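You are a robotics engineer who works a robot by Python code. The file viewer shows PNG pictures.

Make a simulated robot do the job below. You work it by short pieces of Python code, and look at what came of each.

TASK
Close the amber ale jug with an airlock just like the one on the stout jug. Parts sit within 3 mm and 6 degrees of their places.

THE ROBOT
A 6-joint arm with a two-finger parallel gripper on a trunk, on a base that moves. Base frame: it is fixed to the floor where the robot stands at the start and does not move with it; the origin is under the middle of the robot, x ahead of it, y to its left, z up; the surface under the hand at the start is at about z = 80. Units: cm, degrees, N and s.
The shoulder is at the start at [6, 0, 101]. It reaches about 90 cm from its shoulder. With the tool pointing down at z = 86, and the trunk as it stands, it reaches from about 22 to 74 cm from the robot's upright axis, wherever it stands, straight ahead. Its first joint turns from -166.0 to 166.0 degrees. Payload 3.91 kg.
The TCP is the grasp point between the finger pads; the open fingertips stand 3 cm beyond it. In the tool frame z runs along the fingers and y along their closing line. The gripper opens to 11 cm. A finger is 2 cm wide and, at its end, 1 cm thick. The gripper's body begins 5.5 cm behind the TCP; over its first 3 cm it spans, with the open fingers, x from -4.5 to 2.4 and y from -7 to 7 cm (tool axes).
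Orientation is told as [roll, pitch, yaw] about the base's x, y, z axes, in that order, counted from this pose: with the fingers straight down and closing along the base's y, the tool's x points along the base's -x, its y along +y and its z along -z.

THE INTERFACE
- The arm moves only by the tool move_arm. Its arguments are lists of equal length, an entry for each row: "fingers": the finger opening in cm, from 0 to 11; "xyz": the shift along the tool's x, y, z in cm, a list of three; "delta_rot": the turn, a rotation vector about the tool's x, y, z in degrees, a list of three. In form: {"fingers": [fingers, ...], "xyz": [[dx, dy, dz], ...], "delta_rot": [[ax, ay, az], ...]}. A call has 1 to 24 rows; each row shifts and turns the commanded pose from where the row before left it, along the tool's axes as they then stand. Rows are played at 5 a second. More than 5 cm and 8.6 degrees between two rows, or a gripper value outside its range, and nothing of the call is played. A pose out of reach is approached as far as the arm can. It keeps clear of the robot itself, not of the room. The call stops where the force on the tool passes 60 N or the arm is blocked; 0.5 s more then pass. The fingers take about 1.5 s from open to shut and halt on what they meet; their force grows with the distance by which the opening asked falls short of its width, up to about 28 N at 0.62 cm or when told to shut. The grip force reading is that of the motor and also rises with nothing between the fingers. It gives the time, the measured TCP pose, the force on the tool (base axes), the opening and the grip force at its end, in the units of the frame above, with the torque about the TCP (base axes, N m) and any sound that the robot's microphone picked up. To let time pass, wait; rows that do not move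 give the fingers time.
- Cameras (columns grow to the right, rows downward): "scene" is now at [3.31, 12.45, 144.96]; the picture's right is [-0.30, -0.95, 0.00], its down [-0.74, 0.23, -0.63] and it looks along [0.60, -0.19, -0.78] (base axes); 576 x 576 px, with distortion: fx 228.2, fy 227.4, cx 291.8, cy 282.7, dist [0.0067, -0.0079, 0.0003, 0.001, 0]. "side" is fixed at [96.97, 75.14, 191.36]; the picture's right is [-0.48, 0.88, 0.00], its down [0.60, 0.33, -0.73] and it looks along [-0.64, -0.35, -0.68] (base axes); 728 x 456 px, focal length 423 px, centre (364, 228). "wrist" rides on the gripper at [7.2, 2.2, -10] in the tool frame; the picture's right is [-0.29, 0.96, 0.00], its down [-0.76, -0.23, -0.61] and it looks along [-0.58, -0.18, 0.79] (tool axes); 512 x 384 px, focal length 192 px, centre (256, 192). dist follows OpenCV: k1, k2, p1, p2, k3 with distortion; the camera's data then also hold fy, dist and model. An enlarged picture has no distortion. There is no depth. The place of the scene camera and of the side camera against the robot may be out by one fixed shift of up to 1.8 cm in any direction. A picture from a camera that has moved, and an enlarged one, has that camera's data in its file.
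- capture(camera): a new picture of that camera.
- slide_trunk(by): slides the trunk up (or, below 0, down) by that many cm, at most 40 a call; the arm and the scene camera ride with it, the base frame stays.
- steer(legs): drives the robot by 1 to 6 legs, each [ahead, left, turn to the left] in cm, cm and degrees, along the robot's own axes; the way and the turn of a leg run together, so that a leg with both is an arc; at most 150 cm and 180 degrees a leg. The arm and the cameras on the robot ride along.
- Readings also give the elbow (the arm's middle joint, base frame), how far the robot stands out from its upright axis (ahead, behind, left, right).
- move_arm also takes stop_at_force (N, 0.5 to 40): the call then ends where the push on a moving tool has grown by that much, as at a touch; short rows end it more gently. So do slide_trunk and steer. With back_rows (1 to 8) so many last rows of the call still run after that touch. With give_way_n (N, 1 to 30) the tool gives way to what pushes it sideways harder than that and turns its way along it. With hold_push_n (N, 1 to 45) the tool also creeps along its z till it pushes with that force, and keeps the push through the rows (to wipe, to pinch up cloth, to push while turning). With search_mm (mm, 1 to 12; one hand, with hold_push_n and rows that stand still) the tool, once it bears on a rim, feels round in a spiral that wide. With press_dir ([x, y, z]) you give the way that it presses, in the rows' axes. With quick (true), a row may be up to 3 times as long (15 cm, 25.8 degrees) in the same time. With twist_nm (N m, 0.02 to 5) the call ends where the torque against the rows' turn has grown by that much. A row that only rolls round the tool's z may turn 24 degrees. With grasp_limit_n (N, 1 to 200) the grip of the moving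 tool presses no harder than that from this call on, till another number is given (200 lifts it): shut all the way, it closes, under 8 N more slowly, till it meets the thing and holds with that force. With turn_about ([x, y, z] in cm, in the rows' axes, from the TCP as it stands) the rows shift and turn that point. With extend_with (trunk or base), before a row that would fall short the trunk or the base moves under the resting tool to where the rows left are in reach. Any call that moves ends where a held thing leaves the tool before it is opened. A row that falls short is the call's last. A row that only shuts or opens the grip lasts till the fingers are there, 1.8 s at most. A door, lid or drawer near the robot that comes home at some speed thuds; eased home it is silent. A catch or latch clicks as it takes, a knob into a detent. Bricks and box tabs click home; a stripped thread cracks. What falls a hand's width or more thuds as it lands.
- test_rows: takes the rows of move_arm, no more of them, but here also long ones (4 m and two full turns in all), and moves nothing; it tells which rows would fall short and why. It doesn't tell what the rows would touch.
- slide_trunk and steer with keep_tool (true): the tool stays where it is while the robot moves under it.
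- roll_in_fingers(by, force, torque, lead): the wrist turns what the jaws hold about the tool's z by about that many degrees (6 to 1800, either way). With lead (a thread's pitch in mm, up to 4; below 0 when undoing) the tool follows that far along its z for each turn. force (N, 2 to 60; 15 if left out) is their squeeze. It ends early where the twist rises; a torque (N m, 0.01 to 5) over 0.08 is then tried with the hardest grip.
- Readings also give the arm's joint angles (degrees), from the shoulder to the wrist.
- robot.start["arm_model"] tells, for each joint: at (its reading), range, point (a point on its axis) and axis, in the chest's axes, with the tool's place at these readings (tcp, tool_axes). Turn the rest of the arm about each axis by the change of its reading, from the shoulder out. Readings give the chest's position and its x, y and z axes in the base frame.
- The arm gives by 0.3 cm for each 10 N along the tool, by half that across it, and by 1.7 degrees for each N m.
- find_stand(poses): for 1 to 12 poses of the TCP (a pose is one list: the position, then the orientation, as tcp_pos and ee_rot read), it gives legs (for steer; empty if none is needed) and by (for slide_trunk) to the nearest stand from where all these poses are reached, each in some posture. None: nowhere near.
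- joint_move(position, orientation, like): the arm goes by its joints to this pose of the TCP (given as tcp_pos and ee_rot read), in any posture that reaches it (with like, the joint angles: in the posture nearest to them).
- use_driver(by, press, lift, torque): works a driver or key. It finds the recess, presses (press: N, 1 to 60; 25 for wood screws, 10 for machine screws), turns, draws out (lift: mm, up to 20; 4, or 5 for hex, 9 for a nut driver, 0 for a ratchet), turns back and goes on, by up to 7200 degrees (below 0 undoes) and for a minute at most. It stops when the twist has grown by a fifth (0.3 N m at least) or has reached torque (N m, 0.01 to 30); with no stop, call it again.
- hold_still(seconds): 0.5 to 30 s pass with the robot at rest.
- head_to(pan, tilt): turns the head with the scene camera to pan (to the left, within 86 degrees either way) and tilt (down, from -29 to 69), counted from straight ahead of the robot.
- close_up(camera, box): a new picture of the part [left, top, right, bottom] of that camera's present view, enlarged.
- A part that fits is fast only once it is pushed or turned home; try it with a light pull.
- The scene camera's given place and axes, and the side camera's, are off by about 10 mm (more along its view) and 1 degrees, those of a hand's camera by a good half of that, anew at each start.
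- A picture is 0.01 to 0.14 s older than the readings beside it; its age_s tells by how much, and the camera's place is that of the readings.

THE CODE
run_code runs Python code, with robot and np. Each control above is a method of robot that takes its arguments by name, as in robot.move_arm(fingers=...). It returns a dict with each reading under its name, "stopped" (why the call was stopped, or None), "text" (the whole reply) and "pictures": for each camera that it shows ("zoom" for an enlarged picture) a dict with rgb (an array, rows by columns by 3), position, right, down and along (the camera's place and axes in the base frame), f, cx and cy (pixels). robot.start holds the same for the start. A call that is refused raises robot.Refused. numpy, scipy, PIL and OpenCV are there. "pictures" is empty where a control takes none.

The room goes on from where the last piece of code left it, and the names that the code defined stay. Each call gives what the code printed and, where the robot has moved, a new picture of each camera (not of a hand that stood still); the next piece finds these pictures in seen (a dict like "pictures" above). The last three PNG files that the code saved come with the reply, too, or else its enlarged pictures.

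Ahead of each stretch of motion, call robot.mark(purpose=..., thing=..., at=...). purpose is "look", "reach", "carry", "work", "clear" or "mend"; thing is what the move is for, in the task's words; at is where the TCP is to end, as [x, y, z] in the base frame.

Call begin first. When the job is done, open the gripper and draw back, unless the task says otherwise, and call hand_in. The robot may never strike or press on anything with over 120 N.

Request:
begin()

```text
The code runs in /workdir/runs/start0.
clock: 0.0
tcp_pos: [39.43, -5.66, 115.78]
ee_rot: [0.0, 0.0, 0.0]
ft_force: [0.5, -0.1, 0.6]
moment: [0.01, -0.02, 0.01]
grip_width: 11.01
gripper_force: 0.0
joint angles: [9.8, 4.9, 0.0, 82.0, 0.0, 93.1, -9.8]
elbow: [5.84, -0.16, 137.26]
trunk travel left (down, up): [-45.0, 14.0]
robot x, y, heading: [-0.02, -0.11, 0.0]
stands out: [43.9, 29.6, 29.6, 29.6]
chest position: [0.03, 0.05, 100.97]
chest axes: [[1.0, 0.0, -0.0002], [0.0, 1.0, -0.0004], [0.0002, 0.0004, 1.0]]
head pan, tilt: [-17.3, 50.8]
at 0 s; pictures: scene, wrist, side
```

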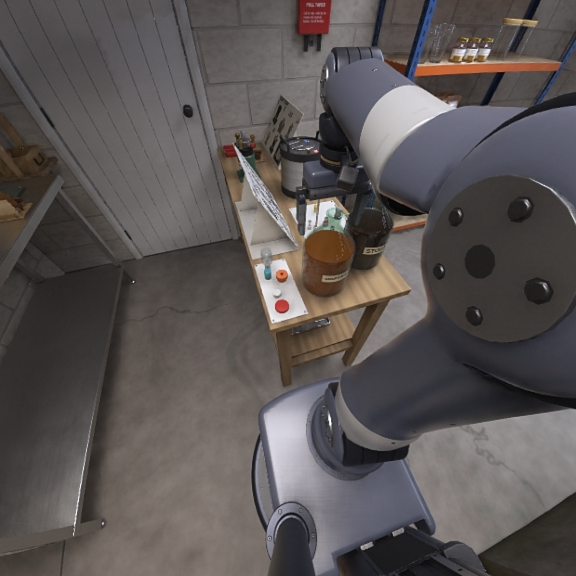

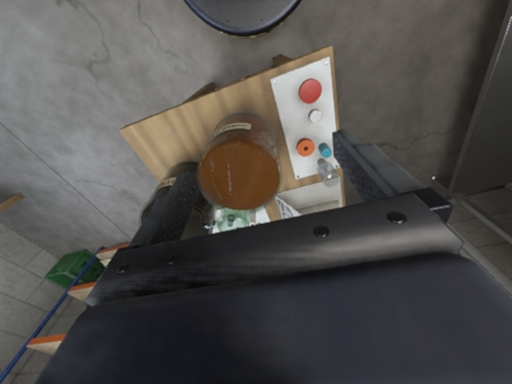

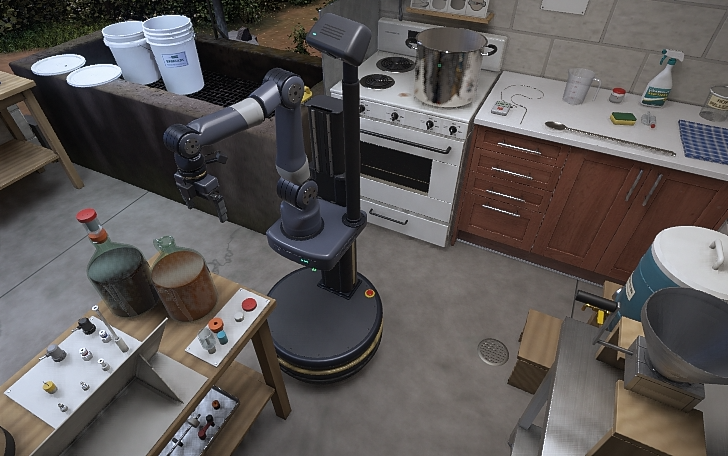

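```python
import numpy as np, cv2
from PIL import Image
print(robot.start.keys())
print(robot.start['arm_model'])
for k,v in robot.start['pictures'].items():
    print(k,{a:(b if a!='rgb' else b.shape) for a,b in v.items()})
def save(r,name):
    p=r['pictures']['zoom']
    Image.fromarray(p['rgb']).save(name)
    print(name,{a:(b if a!='rgb' else b.shape) for a,b in p.items()})
    return p
z1=save(robot.close_up(camera='side',box=[60,195,200,335]),'z1.png')
z2=save(robot.close_up(camera='side',box=[180,280,280,380]),'z2.png')
z3=save(robot.close_up(camera='scene',box=[235,235,325,325]),'z3.png')
```

```text
dict_keys(['stopped', 'text', 'clock', 'tcp_pos', 'ee_rot', 'ft_force', 'moment', 'grip_width', 'gripper_force', 'joint angles', 'elbow', 'trunk travel left (down, up)', 'robot x, y, heading', 'stands out', 'chest position', 'chest axes', 'head pan, tilt', 'pictures', 'arm_model'])
{'at': [9.75, 4.87, 0.0, 82.01, -0.01, 93.13, -9.75], 'range': [[-164.0, 164.0], [-84.0, 118.0], [0.0, 0.0], [2.0, 152.0], [-164.0, 164.0], [-115.0, 115.0], [-172.0, 172.0]], 'point': [[5.98, -0.03, -16.55], [5.98, -0.04, 0.02], [6.89, -0.2, 10.9], [6.06, -0.07, 36.54], [16.81, -1.91, 34.13], [39.29, -5.77, 35.39], [39.29, -5.77, 28.39]], 'axis': [[0.0002, 0.0004, -1.0], [0.1693, 0.9856, 0.0004], [0.0, 0.0, 0.0], [0.1693, 0.9856, 0.0004], [0.9841, -0.1691, 0.0548], [0.1694, 0.9856, 0.0003], [0.0003, 0.0003, -1.0]], 'slides': [False, False, False, False, False, False, False], 'tcp': [39.3, -5.77, 14.89], 'tool_axes': [[-1.0, -0.0001, -0.0003], [-0.0001, 1.0, 0.0003], [0.0003, 0.0003, -1.0]]}
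scene {'position': array([  3.31,  12.45, 144.96]), 'right': array([-2.966e-01, -9.550e-01,  4.000e-04]), 'down': array([-0.7403,  0.2296, -0.6319]), 'along': array([ 0.6034, -0.1877, -0.775 ]), 'f': 228.2, 'cx': 291.8, 'cy': 282.7, 'fy': 227.4, 'dist': array([ 0.0067, -0.0079,  0.0003,  0.001 ,  0.    ]), 'model': 'radial', 'age_s': 0.032, 'rgb': (576, 576, 3)}
wrist {'position': array([ 32.45,  -3.55, 125.88]), 'right': array([ 2.918e-01,  9.565e-01, -2.000e-04]), 'down': array([ 0.7587, -0.2314,  0.609 ]), 'along': array([ 0.5824, -0.1778, -0.7932]), 'f': 192.5, 'cx': 256.0, 'cy': 192.0, 'age_s': 0.038, 'rgb': (384, 512, 3)}
side {'position': array([ 96.97,  75.14, 191.36]), 'right': array([-0.4802,  0.8771,  0.    ]), 'down': array([ 0.5998,  0.3284, -0.7297]), 'along': array([-0.64  , -0.3504, -0.6838]), 'f': 422.8, 'cx': 364.0, 'cy': 228.0, 'age_s': 0.043, 'rgb': (456, 728, 3)}
z1.png {'position': array([ 96.97,  75.14, 191.36]), 'right': array([-0.4802,  0.8771,  0.    ]), 'down': array([ 0.5998,  0.3284, -0.7297]), 'along': array([-0.64  , -0.3504, -0.6838]), 'f': 1377.0, 'cx': 1126.2, 'cy': 107.5, 'age_s': 0.043, 'rgb': (456, 728, 3)}
z2.png {'position': array([ 96.97,  75.14, 191.36]), 'right': array([-0.4802,  0.8771,  0.    ]), 'down': array([ 0.5998,  0.3284, -0.7297]), 'along': array([-0.64  , -0.3504, -0.6838]), 'f': 1927.8, 'cx': 975.0, 'cy': -237.1, 'age_s': 0.043, 'rgb': (456, 728, 3)}
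z3.png {'position': array([  3.31,  12.45, 144.96]), 'right': array([-2.966e-01, -9.550e-01,  4.000e-04]), 'down': array([-0.7403,  0.2296, -0.6319]), 'along': array([ 0.6034, -0.1877, -0.775 ]), 'f': 1455.1, 'cx': 363.3, 'cy': 305.4, 'age_s': 0.032, 'rgb': (576, 576, 3)}
at 0 s; pictures: z1.png, z2.png, z3.png
```

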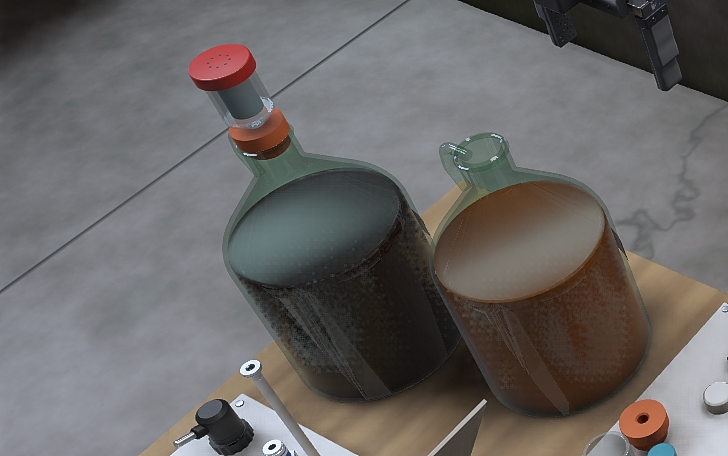

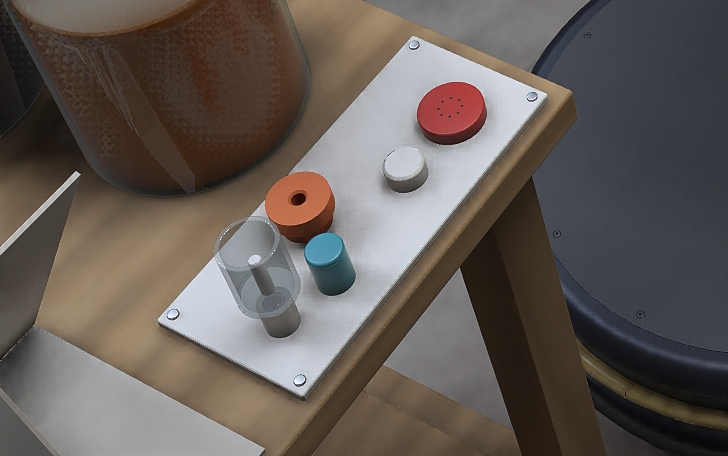

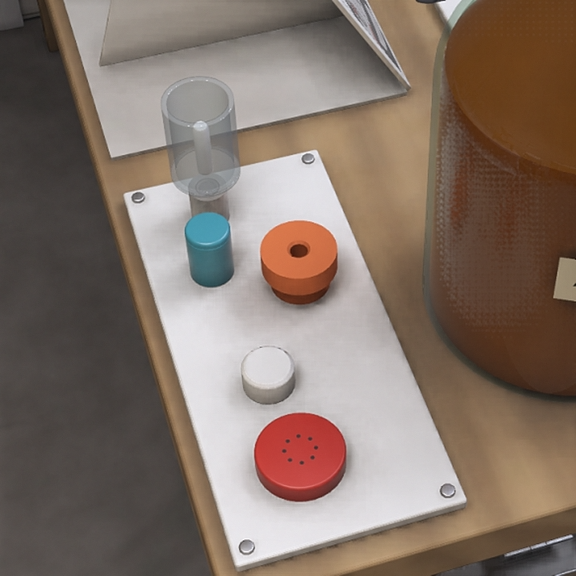

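```python
z4=save(robot.close_up(camera='side',box=[62,200,122,250]),'z4.png')
z5=save(robot.close_up(camera='scene',box=[300,160,400,260]),'z5.png')
z6=save(robot.close_up(camera='wrist',box=[260,50,370,200]),'z6.png')
```

```text
z4.png {'position': array([ 96.97,  75.14, 191.36]), 'right': array([-0.4802,  0.8771,  0.    ]), 'down': array([ 0.5998,  0.3284, -0.7297]), 'along': array([-0.64  , -0.3504, -0.6838]), 'f': 3855.6, 'cx': 2844.6, 'cy': 255.4, 'age_s': 0.043, 'rgb': (456, 728, 3)}
z5.png {'position': array([  3.31,  12.45, 144.96]), 'right': array([-2.966e-01, -9.550e-01,  4.000e-04]), 'down': array([-0.7403,  0.2296, -0.6319]), 'along': array([ 0.6034, -0.1877, -0.775 ]), 'f': 1311.9, 'cx': -45.5, 'cy': 706.9, 'age_s': 0.032, 'rgb': (576, 576, 3)}
z6.png {'position': array([ 32.45,  -3.55, 125.88]), 'right': array([ 2.918e-01,  9.565e-01, -2.000e-04]), 'down': array([ 0.7587, -0.2314,  0.609 ]), 'along': array([ 0.5824, -0.1778, -0.7932]), 'f': 492.9, 'cx': 105.0, 'cy': 363.5, 'age_s': 0.038, 'rgb': (384, 512, 3)}
at 0 s; pictures: z4.png, z5.png, z6.png
```

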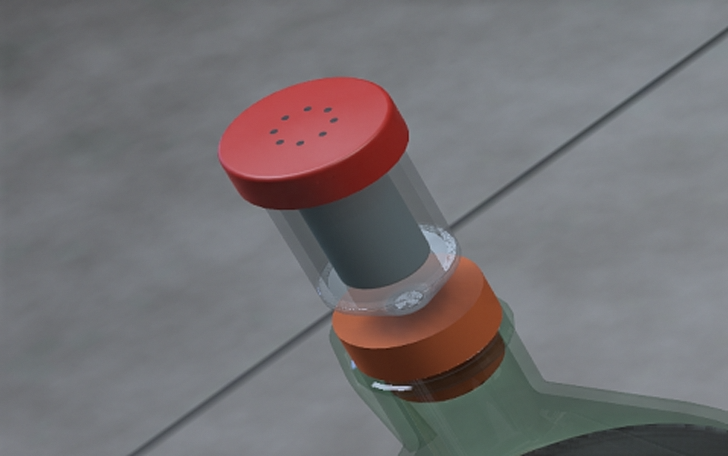

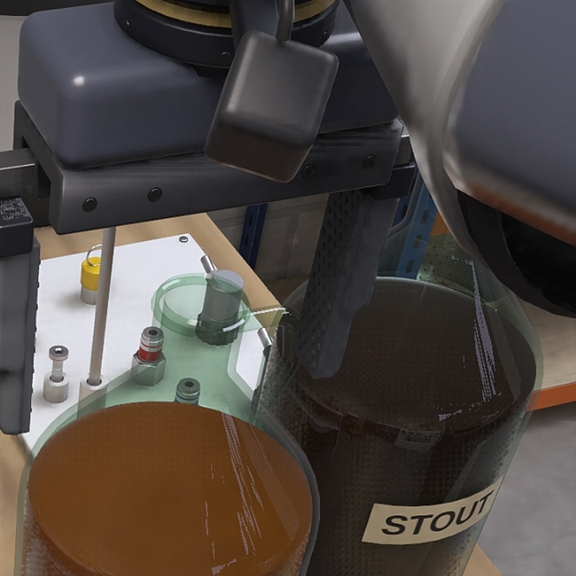

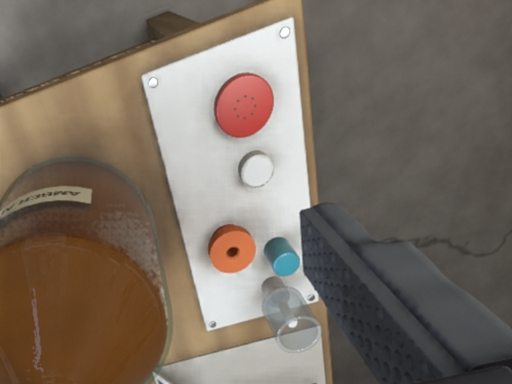

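```python
def ray(p,u,v):
    if 'dist' in p and p.get('dist') is not None and np.any(p['dist']):
        K=np.array([[p['f'],0,p['cx']],[0,p.get('fy',p['f']),p['cy']],[0,0,1]])
        x,y=cv2.undistortPoints(np.array([[[u,v]]],float),K,np.array(p['dist']))[0,0]
    else:
        x=(u-p['cx'])/p['f']; y=(v-p['cy'])/p.get('fy',p['f'])
    d=np.array(p['along'])+x*np.array(p['right'])+y*np.array(p['down'])
    return np.array(p['position'],float),d/np.linalg.norm(d)
def onz(p,u,v,z):
    o,d=ray(p,u,v); return o+d*(z-o[2])/d[2]
def tri(*obs):
    A=np.zeros((3,3));b=np.zeros(3);R=[]
    for p,u,v in obs:
        o,d=ray(p,u,v);M=np.eye(3)-np.outer(d,d);A+=M;b+=M@o;R.append((o,M))
    X=np.linalg.solve(A,b)
    return X.round(2),[round(float(np.linalg.norm(M@(X-o))),2) for o,M in R]
def proj(p,X):
    q=np.array(X,float)-p['position']
    z=q@p['along']
    return np.stack([p['cx']+p['f']*(q@p['right'])/z,p['cy']+p.get('fy',p['f'])*(q@p['down'])/z],-1)
pts={'s_near_left':((z2,532,96),(z3,247,546.5),(z6,285,32)),
's_near_right':((z2,414,44.5),(z3,447.5,490),(z6,153,82)),
's_far_right':((z2,173,314),(z3,308,158.5),(z6,212,324.5)),
's_far_left':((z2,299.5,380),(z3,138,197),(z6,312,298)),
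'lid':((z2,451,106),(z3,300,449),(z6,245,107)),
'white':((z2,404.5,163),(z3,267,366),(z6,257,170)),
'bung':((z2,298.5,198),(z3,298.5,249.5),(z6,233,252)),
'teal':((z2,324.5,248),(z3,207,229),(z6,286,263)),
'bodytop':((z2,247,243),(z3,198,100),(z6,298,334)),
'tube':((z2,255,259),(z3,200,126),(z6,292,324)),
}
for k,o in pts.items(): print(k,tri(*o),tri(*o[:2]),tri(*o[1:]),tri(o[0],o[2]))
print('mouth',tri((z1,482,151),(z5,200,303)))
z7=save(robot.close_up(camera='scene',box=[215,130,325,260]),'z7.png')
z8=save(robot.close_up(camera='side',box=[0,290,260,456]),'z8.png')
z9=save(robot.close_up(camera='side',box=[135,220,205,280]),'z9.png')
```

```text
s_near_left (array([39.21,  7.91, 82.01]), [0.35, 0.71, 0.53]) (array([39.36,  7.57, 81.63]), [0.45, 0.45]) (array([38.47,  7.58, 84.05]), [0.3, 0.3]) (array([39.17,  8.29, 81.83]), [0.22, 0.22])
s_near_right (array([39.5 , -2.42, 81.87]), [0.33, 0.88, 0.73]) (array([39.62, -2.99, 81.39]), [0.48, 0.48]) (array([38.59, -2.28, 84.3 ]), [0.56, 0.56]) (array([39.55, -1.93, 81.8 ]), [0.32, 0.32])
s_far_right (array([63.74, -1.77, 81.77]), [0.51, 1.31, 0.9]) (array([64.05, -2.28, 81.62]), [0.87, 0.87]) (array([58.68, -1.47, 88.  ]), [0.14, 0.14]) (array([63.7 , -1.21, 81.32]), [0.28, 0.28])
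s_far_left (array([63.41,  8.64, 81.99]), [0.54, 1.24, 0.84]) (array([63.77,  8.25, 81.84]), [0.84, 0.84]) (array([59.52,  7.87, 86.79]), [0.06, 0.06]) (array([63.32,  9.2 , 81.52]), [0.26, 0.26])
lid (array([43.14,  4.16, 83.13]), [0.39, 0.84, 0.6]) (array([43.33,  3.77, 82.77]), [0.54, 0.54]) (array([42.01,  3.94, 85.72]), [0.33, 0.33]) (array([43.11,  4.6 , 82.88]), [0.24, 0.24])
white (array([48.37,  4.51, 83.27]), [0.46, 0.97, 0.69]) (array([48.66,  4.15, 83.03]), [0.65, 0.65]) (array([46.53,  4.21, 86.7 ]), [0.18, 0.18]) (array([48.27,  4.95, 82.83]), [0.27, 0.27])
bung (array([54.44,  1.21, 84.73]), [0.48, 1.14, 0.82]) (array([54.74,  0.73, 84.49]), [0.74, 0.74]) (array([51.42,  1.14, 89.22]), [0.22, 0.22]) (array([54.4 ,  1.73, 84.32]), [0.3, 0.3])
teal (array([56.72,  5.66, 85.31]), [0.5, 1.13, 0.81]) (array([57.08,  5.3 , 85.19]), [0.76, 0.76]) (array([53.63,  5.19, 89.57]), [0.01, 0.01]) (array([56.63,  6.14, 84.8 ]), [0.29, 0.29])
bodytop (array([60.77,  4.79, 90.8 ]), [0.56, 1.3, 0.89]) (array([61.16,  4.43, 90.8 ]), [0.88, 0.88]) (array([56.6 ,  4.31, 95.42]), [0.21, 0.21]) (array([60.68,  5.31, 90.22]), [0.29, 0.29])
tube (array([60.78,  4.82, 89.02]), [0.54, 1.21, 0.8]) (array([61.11,  4.47, 88.97]), [0.84, 0.84]) (array([56.92,  4.36, 93.47]), [0.12, 0.12]) (array([60.7 ,  5.33, 88.51]), [0.24, 0.24])
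mouth (array([ 50.52, -13.59, 108.96]), [0.87, 0.87])
z7.png {'position': array([  3.31,  12.45, 144.96]), 'right': array([-2.966e-01, -9.550e-01,  4.000e-04]), 'down': array([-0.7403,  0.2296, -0.6319]), 'along': array([ 0.6034, -0.1877, -0.775 ]), 'f': 1007.8, 'cx': 384.5, 'cy': 676.5, 'age_s': 0.032, 'rgb': (576, 576, 3)}
z8.png {'position': array([ 96.97,  75.14, 191.36]), 'right': array([-0.4802,  0.8771,  0.    ]), 'down': array([ 0.5998,  0.3284, -0.7297]), 'along': array([-0.64  , -0.3504, -0.6838]), 'f': 1161.3, 'cx': 999.9, 'cy': -170.3, 'age_s': 0.043, 'rgb': (456, 728, 3)}
z9.png {'position': array([ 96.97,  75.14, 191.36]), 'right': array([-0.4802,  0.8771,  0.    ]), 'down': array([ 0.5998,  0.3284, -0.7297]), 'along': array([-0.64  , -0.3504, -0.6838]), 'f': 3213.0, 'cx': 1838.4, 'cy': 60.8, 'age_s': 0.043, 'rgb': (456, 728, 3)}
at 0 s; pictures: z7.png, z8.png, z9.png
```

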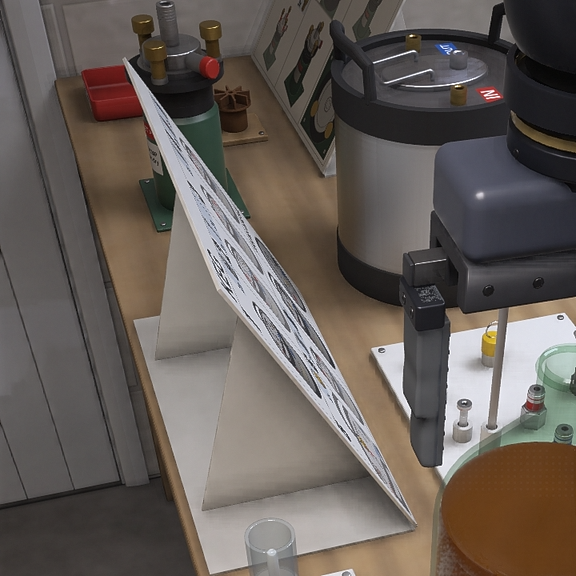

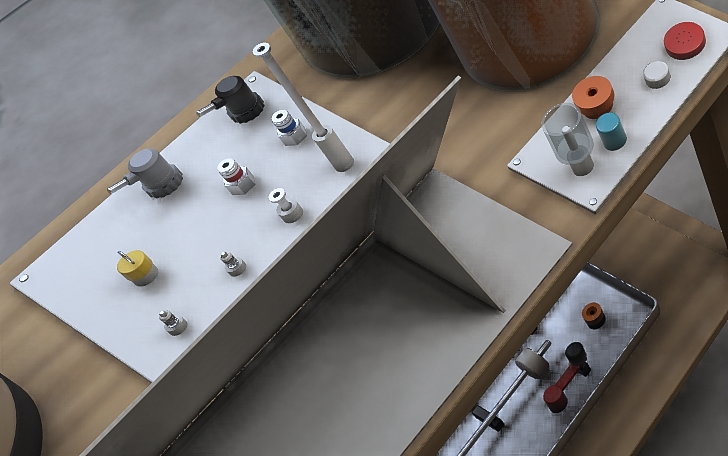

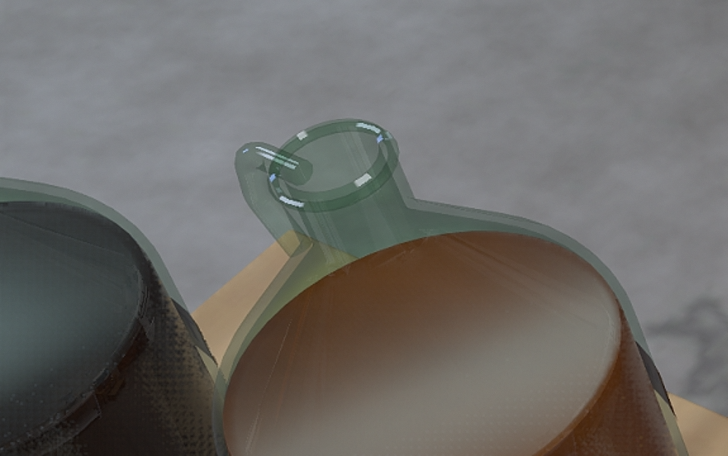

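```python
g1=save(robot.close_up(camera='side',box=[140,120,260,230]),'g1.png')
g2=save(robot.close_up(camera='wrist',box=[310,110,438,206]),'g2.png')
g3=save(robot.close_up(camera='wrist',box=[120,140,248,236]),'g3.png')
```

```text
g1.png {'position': array([ 96.97,  75.14, 191.36]), 'right': array([-0.4802,  0.8771,  0.    ]), 'down': array([ 0.5998,  0.3284, -0.7297]), 'along': array([-0.64  , -0.3504, -0.6838]), 'f': 1752.6, 'cx': 1043.9, 'cy': 447.7, 'age_s': 0.043, 'rgb': (456, 728, 3)}
g2.png {'position': array([ 32.45,  -3.55, 125.88]), 'right': array([ 2.918e-01,  9.565e-01, -2.000e-04]), 'down': array([ 0.7587, -0.2314,  0.609 ]), 'along': array([ 0.5824, -0.1778, -0.7932]), 'f': 770.1, 'cx': -216.0, 'cy': 328.0, 'age_s': 0.038, 'rgb': (384, 512, 3)}
g3.png {'position': array([ 32.45,  -3.55, 125.88]), 'right': array([ 2.918e-01,  9.565e-01, -2.000e-04]), 'down': array([ 0.7587, -0.2314,  0.609 ]), 'along': array([ 0.5824, -0.1778, -0.7932]), 'f': 770.1, 'cx': 544.0, 'cy': 208.0, 'age_s': 0.038, 'rgb': (384, 512, 3)}
at 0 s; pictures: g1.png, g2.png, g3.png
```

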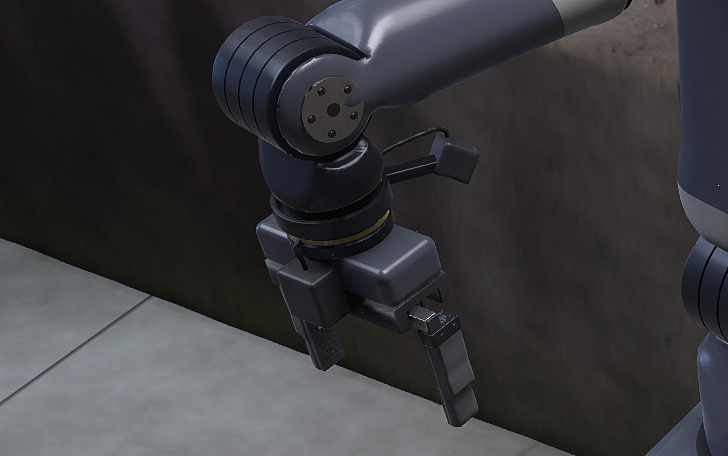

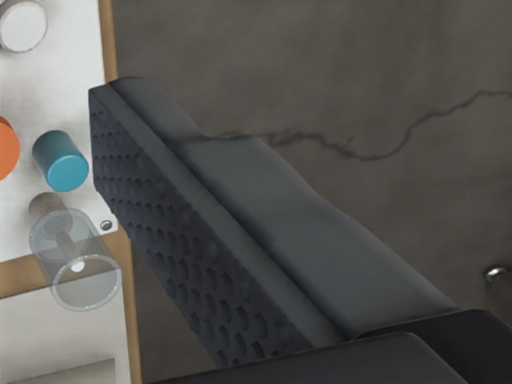

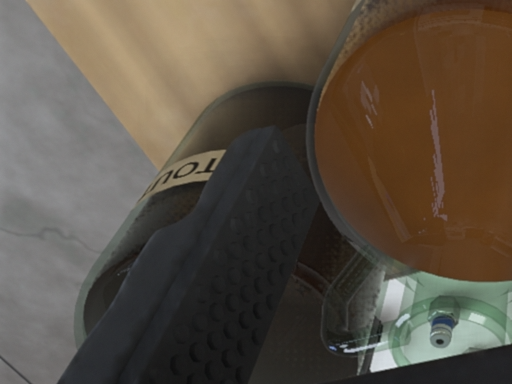

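```python
from scipy.spatial.transform import Rotation as Rot
R0=np.diag([-1.,1.,-1.])
def Rtool(rpy): return Rot.from_euler('xyz',rpy,degrees=True).as_matrix()@R0
S0=robot.start
def t2b(r,X): return np.array(r['tcp_pos'])+np.array(X,float)@Rtool(r['ee_rot']).T
for nm,p in (('g1',g1),('g2',g2),('g3',g3),('z5',z5),('z7',z7)):
    print(nm)
    for X in ([1,5.5,3],[-1,5.5,3],[1,6.5,3],[-1,6.5,3],[1,-5.5,3],[-1,-5.5,3],[1,-6.5,3],[-1,-6.5,3]):
        print('  ',X,proj(p,t2b(S0,X)).round(1))
w=S0['pictures']['wrist']
Rt=Rtool(S0['ee_rot'])
print(Rt.T@(w['position']-S0['tcp_pos']),Rt.T@w['right'],Rt.T@w['down'],Rt.T@w['along'])
print(S0['tcp_pos'],S0['ee_rot'])
a1=save(robot.close_up(camera='scene',box=[250,240,298,288]),'a1.png')
a2=save(robot.close_up(camera='scene',box=[258,275,306,323]),'a2.png')
a3=save(robot.close_up(camera='side',box=[190,312,240,362]),'a3.png')
```

```text
g1
   [1, 5.5, 3] [478.5 410.4]
   [-1, 5.5, 3] [457.8 428.1]
   [1, 6.5, 3] [489.9 415.2]
   [-1, 6.5, 3] [469.3 433. ]
   [1, -5.5, 3] [357.2 359.5]
   [-1, -5.5, 3] [335.9 376. ]
   [1, -6.5, 3] [346.5 355. ]
   [-1, -6.5, 3] [325.2 371.5]
g2
   [1, 5.5, 3] [73.6 82.8]
   [-1, 5.5, 3] [ 81.3 183.5]
   [1, 6.5, 3] [133.8  65.9]
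   [-1, 6.5, 3] [136.7 169.2]
   [1, -5.5, 3] [-495.8  243. ]
   [-1, -5.5, 3] [-448.5  320.4]
   [1, -6.5, 3] [-540.3  255.6]
   [-1, -6.5, 3] [-490.4  331.2]
g3
   [1, 5.5, 3] [833.6 -37.2]
   [-1, 5.5, 3] [841.3  63.5]
   [1, 6.5, 3] [893.8 -54.1]
   [-1, 6.5, 3] [896.7  49.2]
   [1, -5.5, 3] [264.2 123. ]
   [-1, -5.5, 3] [311.5 200.4]
   [1, -6.5, 3] [219.7 135.6]
   [-1, -6.5, 3] [269.6 211.2]
z5
   [1, 5.5, 3] [ -1.9 475.3]
   [-1, 5.5, 3] [-18.6 441.9]
   [1, 6.5, 3] [-27.6 480.7]
   [-1, 6.5, 3] [-43.8 447. ]
   [1, -5.5, 3] [268.9 419.3]
   [-1, -5.5, 3] [246.6 388.5]
   [1, -6.5, 3] [292.4 414.4]
   [-1, -6.5, 3] [269.6 383.8]
z7
   [1, 5.5, 3] [418.  498.6]
   [-1, 5.5, 3] [405.2 472.9]
   [1, 6.5, 3] [398.2 502.7]
   [-1, 6.5, 3] [385.8 476.8]
   [1, -5.5, 3] [626.  455.5]
   [-1, -5.5, 3] [608.9 431.9]
   [1, -6.5, 3] [644.1 451.8]
   [-1, -6.5, 3] [626.6 428.3]
[  6.98   2.11 -10.1 ] [-2.918e-01  9.565e-01  2.000e-04] [-0.7587 -0.2314 -0.609 ] [-0.5824 -0.1778  0.7932]
[39.43, -5.66, 115.78] [0.0, 0.0, 0.0]
a1.png {'position': array([  3.31,  12.45, 144.96]), 'right': array([-2.966e-01, -9.550e-01,  4.000e-04]), 'down': array([-0.7403,  0.2296, -0.6319]), 'along': array([ 0.6034, -0.1877, -0.775 ]), 'f': 2727.7, 'cx': 500.9, 'cy': 512.5, 'age_s': 0.032, 'rgb': (576, 576, 3)}
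a2.png {'position': array([  3.31,  12.45, 144.96]), 'right': array([-2.966e-01, -9.550e-01,  4.000e-04]), 'down': array([-0.7403,  0.2296, -0.6319]), 'along': array([ 0.6034, -0.1877, -0.775 ]), 'f': 2727.7, 'cx': 404.6, 'cy': 92.2, 'age_s': 0.032, 'rgb': (576, 576, 3)}
a3.png {'position': array([ 96.97,  75.14, 191.36]), 'right': array([-0.4802,  0.8771,  0.    ]), 'down': array([ 0.5998,  0.3284, -0.7297]), 'along': array([-0.64  , -0.3504, -0.6838]), 'f': 3855.6, 'cx': 1722.9, 'cy': -766.1, 'age_s': 0.043, 'rgb': (456, 728, 3)}
at 0 s; pictures: a1.png, a2.png, a3.png
```

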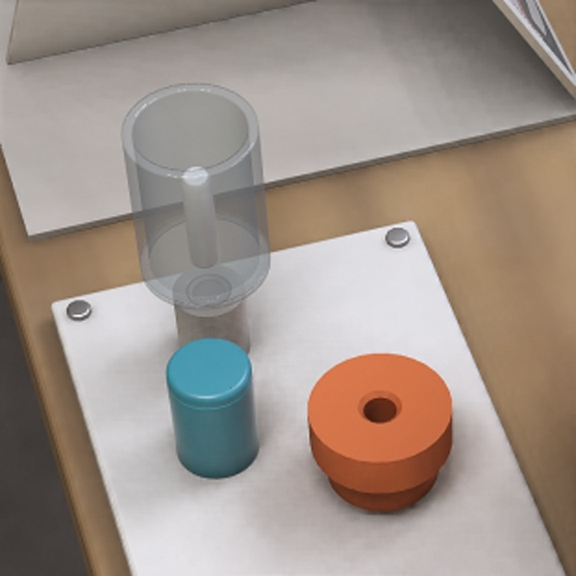

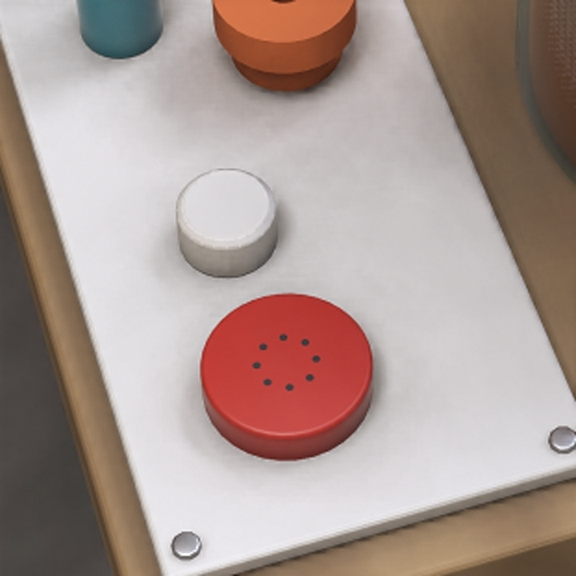

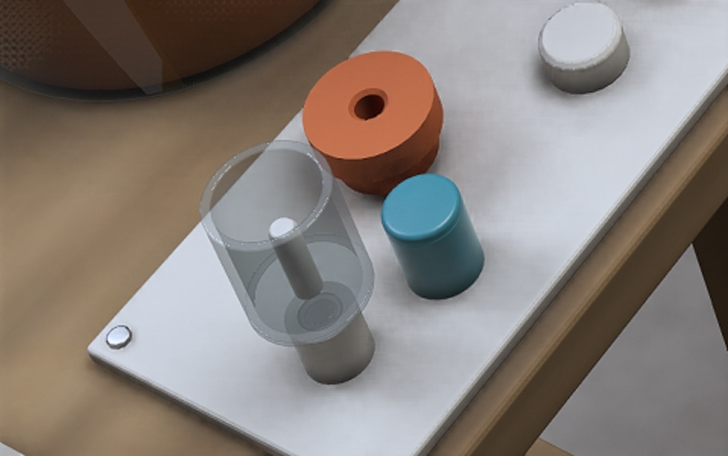

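```python
def px(p,u,v,r=3): return p['rgb'][v-r:v+r+1,u-r:u+r+1].reshape(-1,3).mean(0).round()
for u,v in [(320,225),(345,235),(370,230),(390,225),(405,225),(370,270),(295,235),(270,240),(420,200),(450,190)]: print((u,v),px(z4,u,v))
print('a3')
for u,v in [(410,255),(440,270),(465,250),(420,205),(570,75),(590,80),(610,65),(250,280),(230,310),(255,200),(305,150),(300,270)]: print((u,v),px(a3,u,v))
im=z4['rgb'][60:420,190:530].astype(float)
im=np.clip((im/255)**0.7*300,0,255).astype(np.uint8)
Image.fromarray(im).resize((1020,1080),Image.BICUBIC).save('b1.png')
b2=save(robot.close_up(camera='side',box=[165,380,245,456]),'b2.png')
b3=save(robot.close_up(camera='scene',box=[280,305,345,345]),'b3.png')
```

```text
(320, 225) [45. 54. 58.]
(345, 235) [55. 62. 66.]
(370, 230) [69. 77. 81.]
(390, 225) [76. 86. 90.]
(405, 225) [80. 91. 95.]
(370, 270) [57. 64. 68.]
(295, 235) [ 91.  96. 100.]
(270, 240) [122. 125. 131.]
(420, 200) [100. 104. 107.]
(450, 190) [126. 130. 134.]
a3
(410, 255) [56. 72. 75.]
(440, 270) [49. 68. 72.]
(465, 250) [58. 85. 91.]
(420, 205) [ 80. 150. 175.]
(570, 75) [96. 91. 87.]
(590, 80) [83. 81. 77.]
(610, 65) [106. 103.  99.]
(250, 280) [106. 114. 116.]
(230, 310) [204. 210. 220.]
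(255, 200) [154. 159. 164.]
(305, 150) [145. 147. 153.]
(300, 270) [75. 76. 76.]
b2.png {'position': array([ 96.97,  75.14, 191.36]), 'right': array([-0.4802,  0.8771,  0.    ]), 'down': array([ 0.5998,  0.3284, -0.7297]), 'along': array([-0.64  , -0.3504, -0.6838]), 'f': 2536.6, 'cx': 1318.0, 'cy': -912.0, 'age_s': 0.043, 'rgb': (456, 728, 3)}
b3.png {'position': array([  3.31,  12.45, 144.96]), 'right': array([-2.966e-01, -9.550e-01,  4.000e-04]), 'down': array([-0.7403,  0.2296, -0.6319]), 'along': array([ 0.6034, -0.1877, -0.775 ]), 'f': 2024.2, 'cx': 104.7, 'cy': -88.4, 'age_s': 0.032, 'rgb': (576, 576, 3)}
at 0 s; pictures: b1.png, b2.png, b3.png
```

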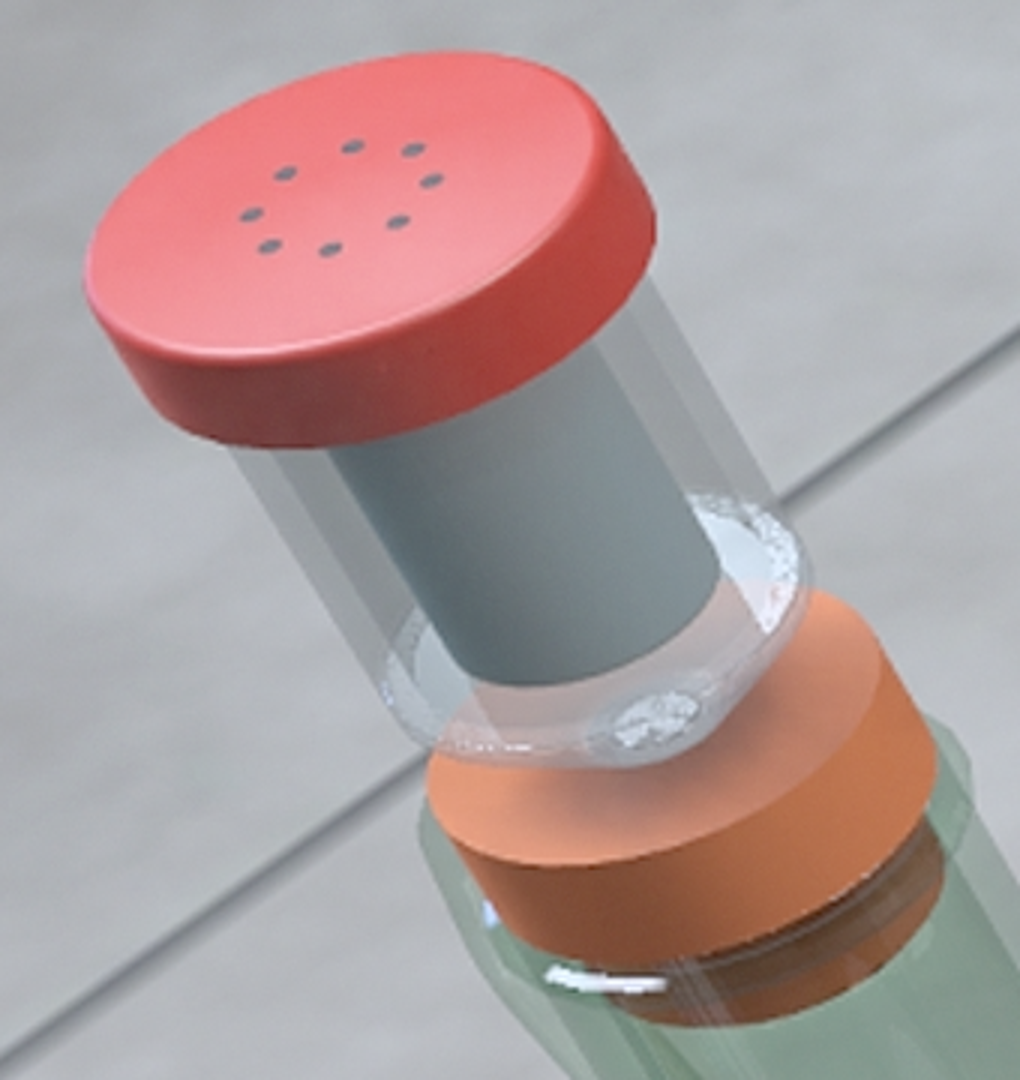

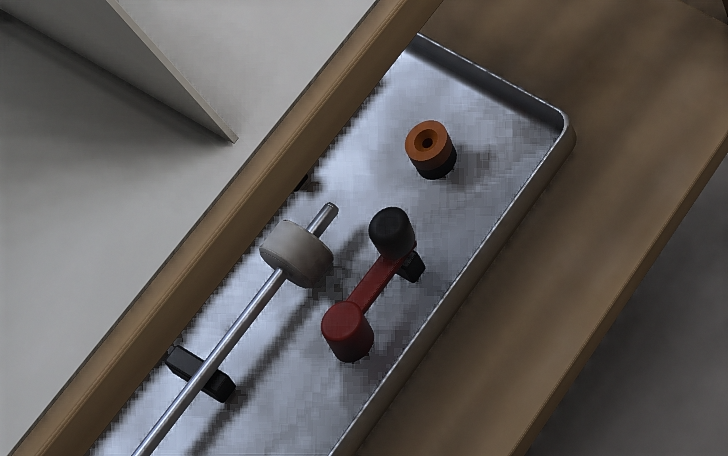

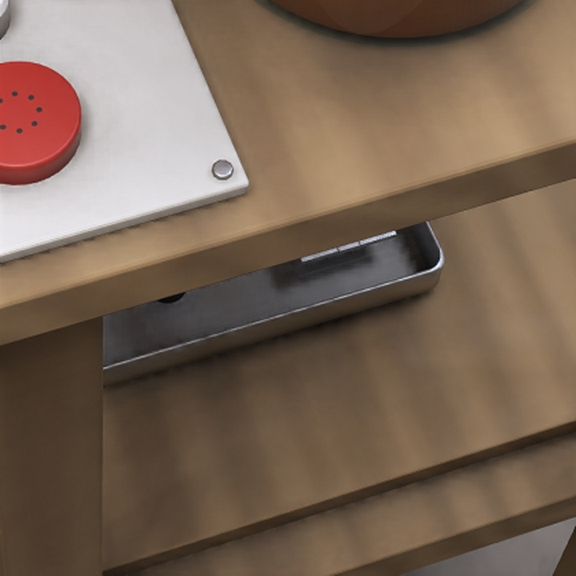

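```python
c1=save(robot.close_up(camera='scene',box=[285,185,365,265]),'c1.png')
c2=save(robot.close_up(camera='side',box=[175,175,245,230]),'c2.png')
c3=save(robot.close_up(camera='wrist',box=[190,170,290,245]),'c3.png')
```

```text
c1.png {'position': array([  3.31,  12.45, 144.96]), 'right': array([-2.966e-01, -9.550e-01,  4.000e-04]), 'down': array([-0.7403,  0.2296, -0.6319]), 'along': array([ 0.6034, -0.1877, -0.775 ]), 'f': 1639.1, 'cx': 50.0, 'cy': 703.5, 'age_s': 0.032, 'rgb': (576, 576, 3)}
c2.png {'position': array([ 96.97,  75.14, 191.36]), 'right': array([-0.4802,  0.8771,  0.    ]), 'down': array([ 0.5998,  0.3284, -0.7297]), 'along': array([-0.64  , -0.3504, -0.6838]), 'f': 3505.1, 'cx': 1640.8, 'cy': 439.4, 'age_s': 0.043, 'rgb': (456, 728, 3)}
c3.png {'position': array([ 32.45,  -3.55, 125.88]), 'right': array([ 2.918e-01,  9.565e-01, -2.000e-04]), 'down': array([ 0.7587, -0.2314,  0.609 ]), 'along': array([ 0.5824, -0.1778, -0.7932]), 'f': 985.8, 'cx': 337.9, 'cy': 112.6, 'age_s': 0.038, 'rgb': (384, 512, 3)}
at 0 s; pictures: c1.png, c2.png, c3.png
```

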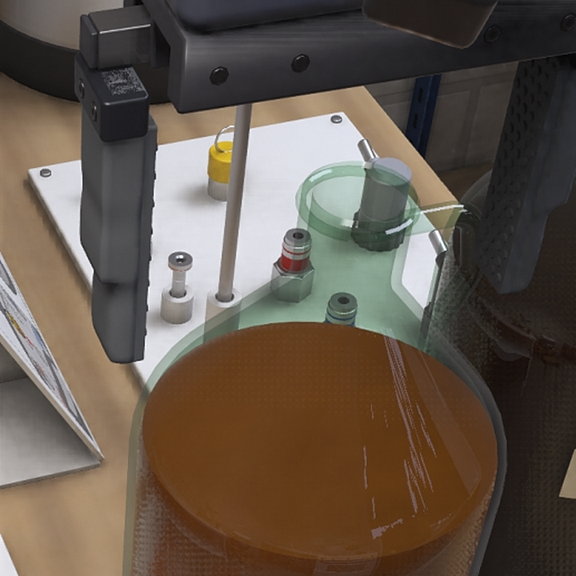

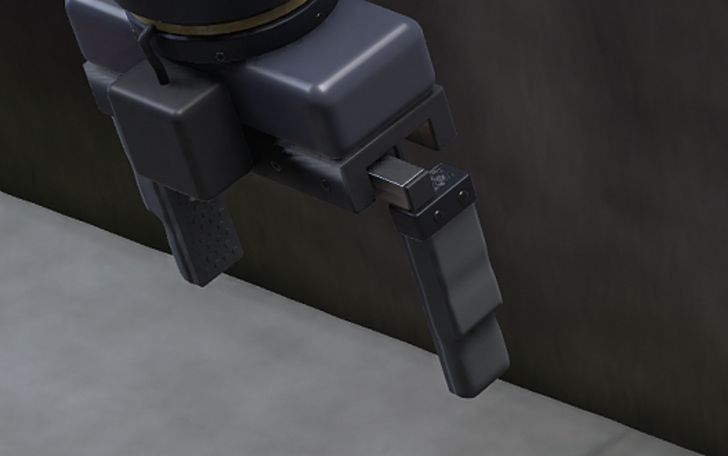

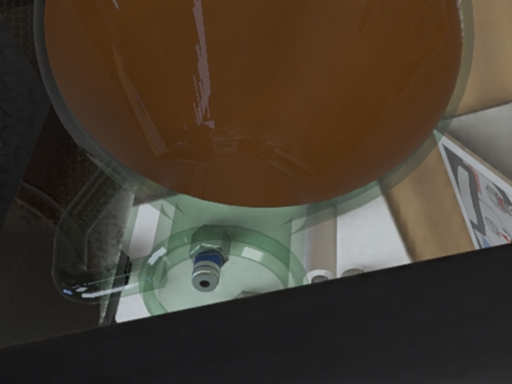

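```python
from scipy.optimize import least_squares
def camR(p): return np.stack([p['right'],p['down'],p['along']],1)
for p in (z1,z2,z4,z8,z9,g1,a3,b2,c2): p['cam']='side'
for p in (z3,z5,z7,a1,a2,b3,c1): p['cam']='scene'
for p in (z6,g2,g3,c3): p['cam']='wrist'; p['shot']=0
W0=S0['pictures']['wrist']
RWC=R0.T@camR(W0)   # camera axes in the tool frame
TWC=np.array([7.2,2.2,-10.])
CAL={'scene':np.zeros(6),'side':np.zeros(6),'wrist':np.zeros(6)}
SHOT={0:(np.array([39.42,-5.72,115.84]),R0.copy())}
SHOTD={}
def cpose(p,cal=None,sd=None):
    cal=CAL if cal is None else cal; sd=SHOTD if sd is None else sd
    c=cal[p['cam']]; dR=Rot.from_rotvec(np.radians(c[3:])).as_matrix()
    if p['cam']=='wrist':
        t,R=tpose(p['shot'],sd)
        return t+R@(TWC+c[:3]), R@dR@RWC
    return np.array(p['position'])+c[:3], dR@camR(p)
def tpose(k,sd=None):
    sd=SHOTD if sd is None else sd
    t,R=SHOT[k]; d=sd.get(k,np.zeros(6))
    return t+d[:3], Rot.from_rotvec(np.radians(d[3:])).as_matrix()@R
def fix(p,cal=None,sd=None):
    o,R=cpose(p,cal,sd); q=dict(p); q['position']=o; q['right'],q['down'],q['along']=R.T; return q
OBS={k:[(p,u,v,1.2) for p,u,v in o] for k,o in pts.items()}
OBS['keg_screw']=[(z8,24,278,1.2),(c1,336,119,1.2)]
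OBS['redpost']=[(z8,226,165,1.2),(c1,298,235,1.2)]
OBS['bluepost']=[(z8,281,115,1.2),(c1,342,301,1.2),(c3,205,283,1.5)]
OBS['poppet']=[(z8,277,196,1.2),(c1,180,259,1.2)]
OBS['mouth']=[(z9,333,164,3),(c1,357,198,3)]
OBS['cardtop']=[(z8,459,77,2),(z7,221,290,2)]
OBS['cardbase']=[(z8,571,242,2),(z7,209,572,2)]
TOBS=[(c1,0,[1,5.5,3],144,360,3),(c1,0,[1,-5.5,3],497,294,4),(c2,0,[-1,-5.5,3],203,287,4),(c2,0,[1,-5.5,3],243,253,4),(c2,0,[-1,5.5,3],450,390,5),
(g2,0,[1,5.5,3],89,90,3),(g2,0,[-1,5.5,3],94,187,3),(g3,0,[1,-5.5,3],276,127,3),(g3,0,[-1,-5.5,3],319,203,4)]
PT={}
ZPRI={}
def BA(verbose=True):
    names=list(OBS); shots=list(SHOT)
    x0=[CAL['scene'],CAL['side'],CAL['wrist']]+[SHOTD.get(k,np.zeros(6)) for k in shots]
    for n in names:
        x0.append(PT[n] if n in PT else tri(*[(fix(p),u,v) for p,u,v,s in OBS[n]])[0])
    x0=np.concatenate(x0)
    def un(x):
        cal={'scene':x[:6],'side':x[6:12],'wrist':x[12:18]}
        sd={k:x[18+6*i:24+6*i] for i,k in enumerate(shots)}
        o=18+6*len(shots)
        return cal,sd,{n:x[o+3*i:o+3*i+3] for i,n in enumerate(names)}
    def res(x,lab=None):
        cal,sd,P=un(x); cache={}
        def F(p):
            if id(p) not in cache: cache[id(p)]=fix(p,cal,sd)
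            return cache[id(p)]
        r=[cal['scene']/[1.2,1.2,1.2,.8,.8,.8],cal['side']/[1.2,1.2,1.2,.8,.8,.8],cal['wrist']/[.4,.4,.4,.5,.5,.5]]
        r+=[sd[k]/[.05,.05,.05,.1,.1,.1] for k in shots]
        for n in names:
            for p,u,v,s in OBS[n]:
                e=proj(F(p),P[n])-[u,v]; r.append(e/s)
                if lab is not None: lab.append((n,p['cam'],p.get('shot'),e.round(1),s))
            if n in ZPRI: r.append([(P[n][2]-ZPRI[n][0])/ZPRI[n][1]])
        for p,k,X,u,v,s in TOBS:
            t,R=tpose(k,sd); e=proj(F(p),t+R@np.array(X,float))-[u,v]; r.append(e/s)
            if lab is not None: lab.append((str(X),p['cam'],k,e.round(1),s))
        return np.concatenate(r)
    s=least_squares(res,x0,loss='soft_l1',f_scale=2)
    cal,sd,P=un(s.x); CAL.update(cal); SHOTD.update(sd); PT.update(P)
    lab=[];res(s.x,lab)
    cov=np.linalg.inv(s.jac.T@s.jac); sg=un(np.sqrt(np.diag(cov)))
    if verbose:
        print('cost',s.cost)
        for k in cal: print(k,cal[k].round(2),sg[0][k].round(2))
        for k in sd: print('shot',k,sd[k].round(2))
        for n in P: print(n,P[n].round(2),sg[2][n].round(2))
        for l in lab:
            if np.abs(l[3]).max()>1.7*l[4]: print('  big',l)
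BA()
```

```text
cost 6.998647946723031
scene [ 0.3   0.23 -1.9   0.05  0.28  1.15] [0.31 0.31 0.36 0.31 0.38 0.29]
side [-0.14 -0.35 -0.14  0.15 -0.2  -0.4 ] [0.78 0.68 0.84 0.33 0.39 0.31]
wrist [-0.1  -0.27 -0.03  0.13  0.03 -0.02] [0.1  0.11 0.09 0.33 0.36 0.27]
shot 0 [-0.    0.    0.   -0.    0.   -0.01]
s_near_left [38.94  8.29 80.95] [0.22 0.2  0.33]
s_near_right [39.29 -2.04 80.93] [0.21 0.19 0.34]
s_far_right [63.56 -1.27 80.92] [0.27 0.25 0.37]
s_far_left [63.22  9.1  80.99] [0.28 0.26 0.36]
lid [42.91  4.56 82.11] [0.21 0.19 0.31]
white [48.18  4.95 82.3 ] [0.22 0.2  0.31]
bung [54.26  1.65 83.8 ] [0.23 0.21 0.31]
teal [56.55  6.12 84.37] [0.24 0.22 0.31]
bodytop [60.6   5.28 89.92] [0.23 0.21 0.27]
tube [60.58  5.31 88.12] [0.24 0.21 0.29]
keg_screw [ 95.89 -34.43  80.85] [0.48 0.52 0.6 ]
redpost [ 79.08 -24.5   84.79] [0.35 0.38 0.45]
bluepost [ 72.5  -24.57  84.83] [0.31 0.34 0.42]
poppet [ 78.9  -17.03  84.7 ] [0.34 0.34 0.43]
mouth [ 50.26 -12.43 108.2 ] [0.15 0.16 0.17]
cardtop [ 67.54   5.73 106.32] [0.27 0.22 0.25]
cardbase [67.52 10.03 80.57] [0.33 0.3  0.43]
at 0 s; pictures: none, as the robot has not moved
```

```python
def circ(c,r,n=120,R=None):
    a=np.linspace(0,2*np.pi,n+1); X=np.stack([r*np.cos(a),r*np.sin(a),0*a],1)
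    if R is not None: X=X@R.T
    return X+np.array(c,float)
def over(p,curves,name,sc=2,crop=None,gam=1.0):
    q=fix(p); im=p['rgb']
    if gam!=1: im=(255*(im/255.)**gam).astype(np.uint8)
    im=cv2.resize(im,None,fx=sc,fy=sc,interpolation=cv2.INTER_CUBIC).copy()
    cols=[(0,255,0),(255,255,0),(0,255,255),(255,0,255),(255,255,255),(80,120,255)]
    for i,X in enumerate(curves):
        uv=proj(q,X)*sc+(sc-1)/2
        for u,v in uv[::2]:
            if 0<=u<im.shape[1]-1 and 0<=v<im.shape[0]-1: im[int(round(v)),int(round(u))]=cols[i%6]
    if crop: im=im[crop[1]*sc:crop[3]*sc,crop[0]*sc:crop[2]*sc]
    if name: Image.fromarray(im).save(name)
    return im
def fitc(obs,c0,r0,fixxy=False,fixr=False,fixz=False):
    # obs: list of (pic,[(u,v),...]) on one level circle
    def un(x): return (np.array([*(c0[:2] if fixxy else x[:2]),c0[2] if fixz else x[2]]), r0 if fixr else x[3])
    def res(x):
        c,r=un(x);out=[1e-4*(x-[*c0,r0])]
        for p,uv in obs:
            q=fix(p)
            out.append([np.linalg.norm(onz(q,u,v,c[2])[:2]-c[:2])-r for u,v in uv])
        return np.concatenate(out)
    s=least_squares(res,[*c0,r0]); c,r=un(s.x)
    return c.round(3),round(float(r),3),round(float(np.sqrt(np.mean(s.fun[4:]**2))),3)
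print('bung top',fitc([(a1,[(308,405),(452,408),(380,353),(380,462),(330,368),(432,370),(330,446)]),(a3,[(303,120),(436,90),(385,51),(350,159),(410,137),(330,72)])],PT['bung'],2))
print('bung head bottom',fitc([(a1,[(380,493),(330,477),(435,473)])],PT['bung']-[0,0,1.4],2.05,fixxy=True,fixr=True))
print('bung plug bottom',fitc([(a1,[(383,512),(345,499),(420,499),(333,485),(434,482)])],PT['bung']-[0,0,3],1.6,fixxy=True))
print('body top',fitc([(a1,[(121,130),(259,125),(190,83),(190,177),(140,97),(242,98)]),(a3,[(199,208),(334,182),(283,140),(250,250)])],PT['bodytop'],2))
print('teal top',fitc([(a1,[(167,372),(251,369),(209,338),(209,403)]),(a3,[(381,213),(461,199),(428,174),(413,239)])],PT['teal'],1.2))
print('teal bottom',fitc([(a1,[(216,477),(185,466),(248,463)]),(a3,[(440,298),(470,286),(410,286)])],PT['teal']-[0,0,3.5],1.2,fixxy=True))
print('lid',fitc([(a2,[(201,367),(373,367),(287,293),(287,438)])],PT['lid'],2.2,fixz=True))
print('stout lid',fitc([(z4,[(218,155),(345,77),(391,100),(260,180),(330,165),(270,95)])],np.array([51,-31,116.]),2.3,fixr=True))
B=PT['bung'];T=PT['teal'];Y=PT['bodytop']
cv=[circ(B,2.05),circ(B-[0,0,1.4],2.05),circ(B-[0,0,3.1],1.6),circ(B,0.45),circ(T,1.25),circ(T-[0,0,3.6],1.25),circ(Y,1.9),circ(Y-[0,0,5.],1.9),circ(Y-[0,0,9.2],1.05),circ(Y-[0,0,6.2],1.05)]
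over(a1,cv,'o1.png');over(a3,cv,'o2.png');
```

```text
bung top (array([54.301,  1.641, 83.808]), 2.075, 0.03)
bung head bottom (array([54.265,  1.649, 82.426]), 2.05, 0.013)
bung plug bottom (array([54.265,  1.649, 80.967]), 1.56, 0.026)
body top (array([60.618,  5.334, 89.932]), 1.943, 0.03)
teal top (array([56.599,  6.104, 84.294]), 1.226, 0.027)
teal bottom (array([56.546,  6.124, 81.056]), 1.297, 0.066)
lid (array([42.818,  4.55 , 82.111]), 2.289, 0.003)
stout lid (array([ 95.912,  72.678, 191.215]), 2.3, 0.0)
at 0 s; pictures: o1.png, o2.png
```

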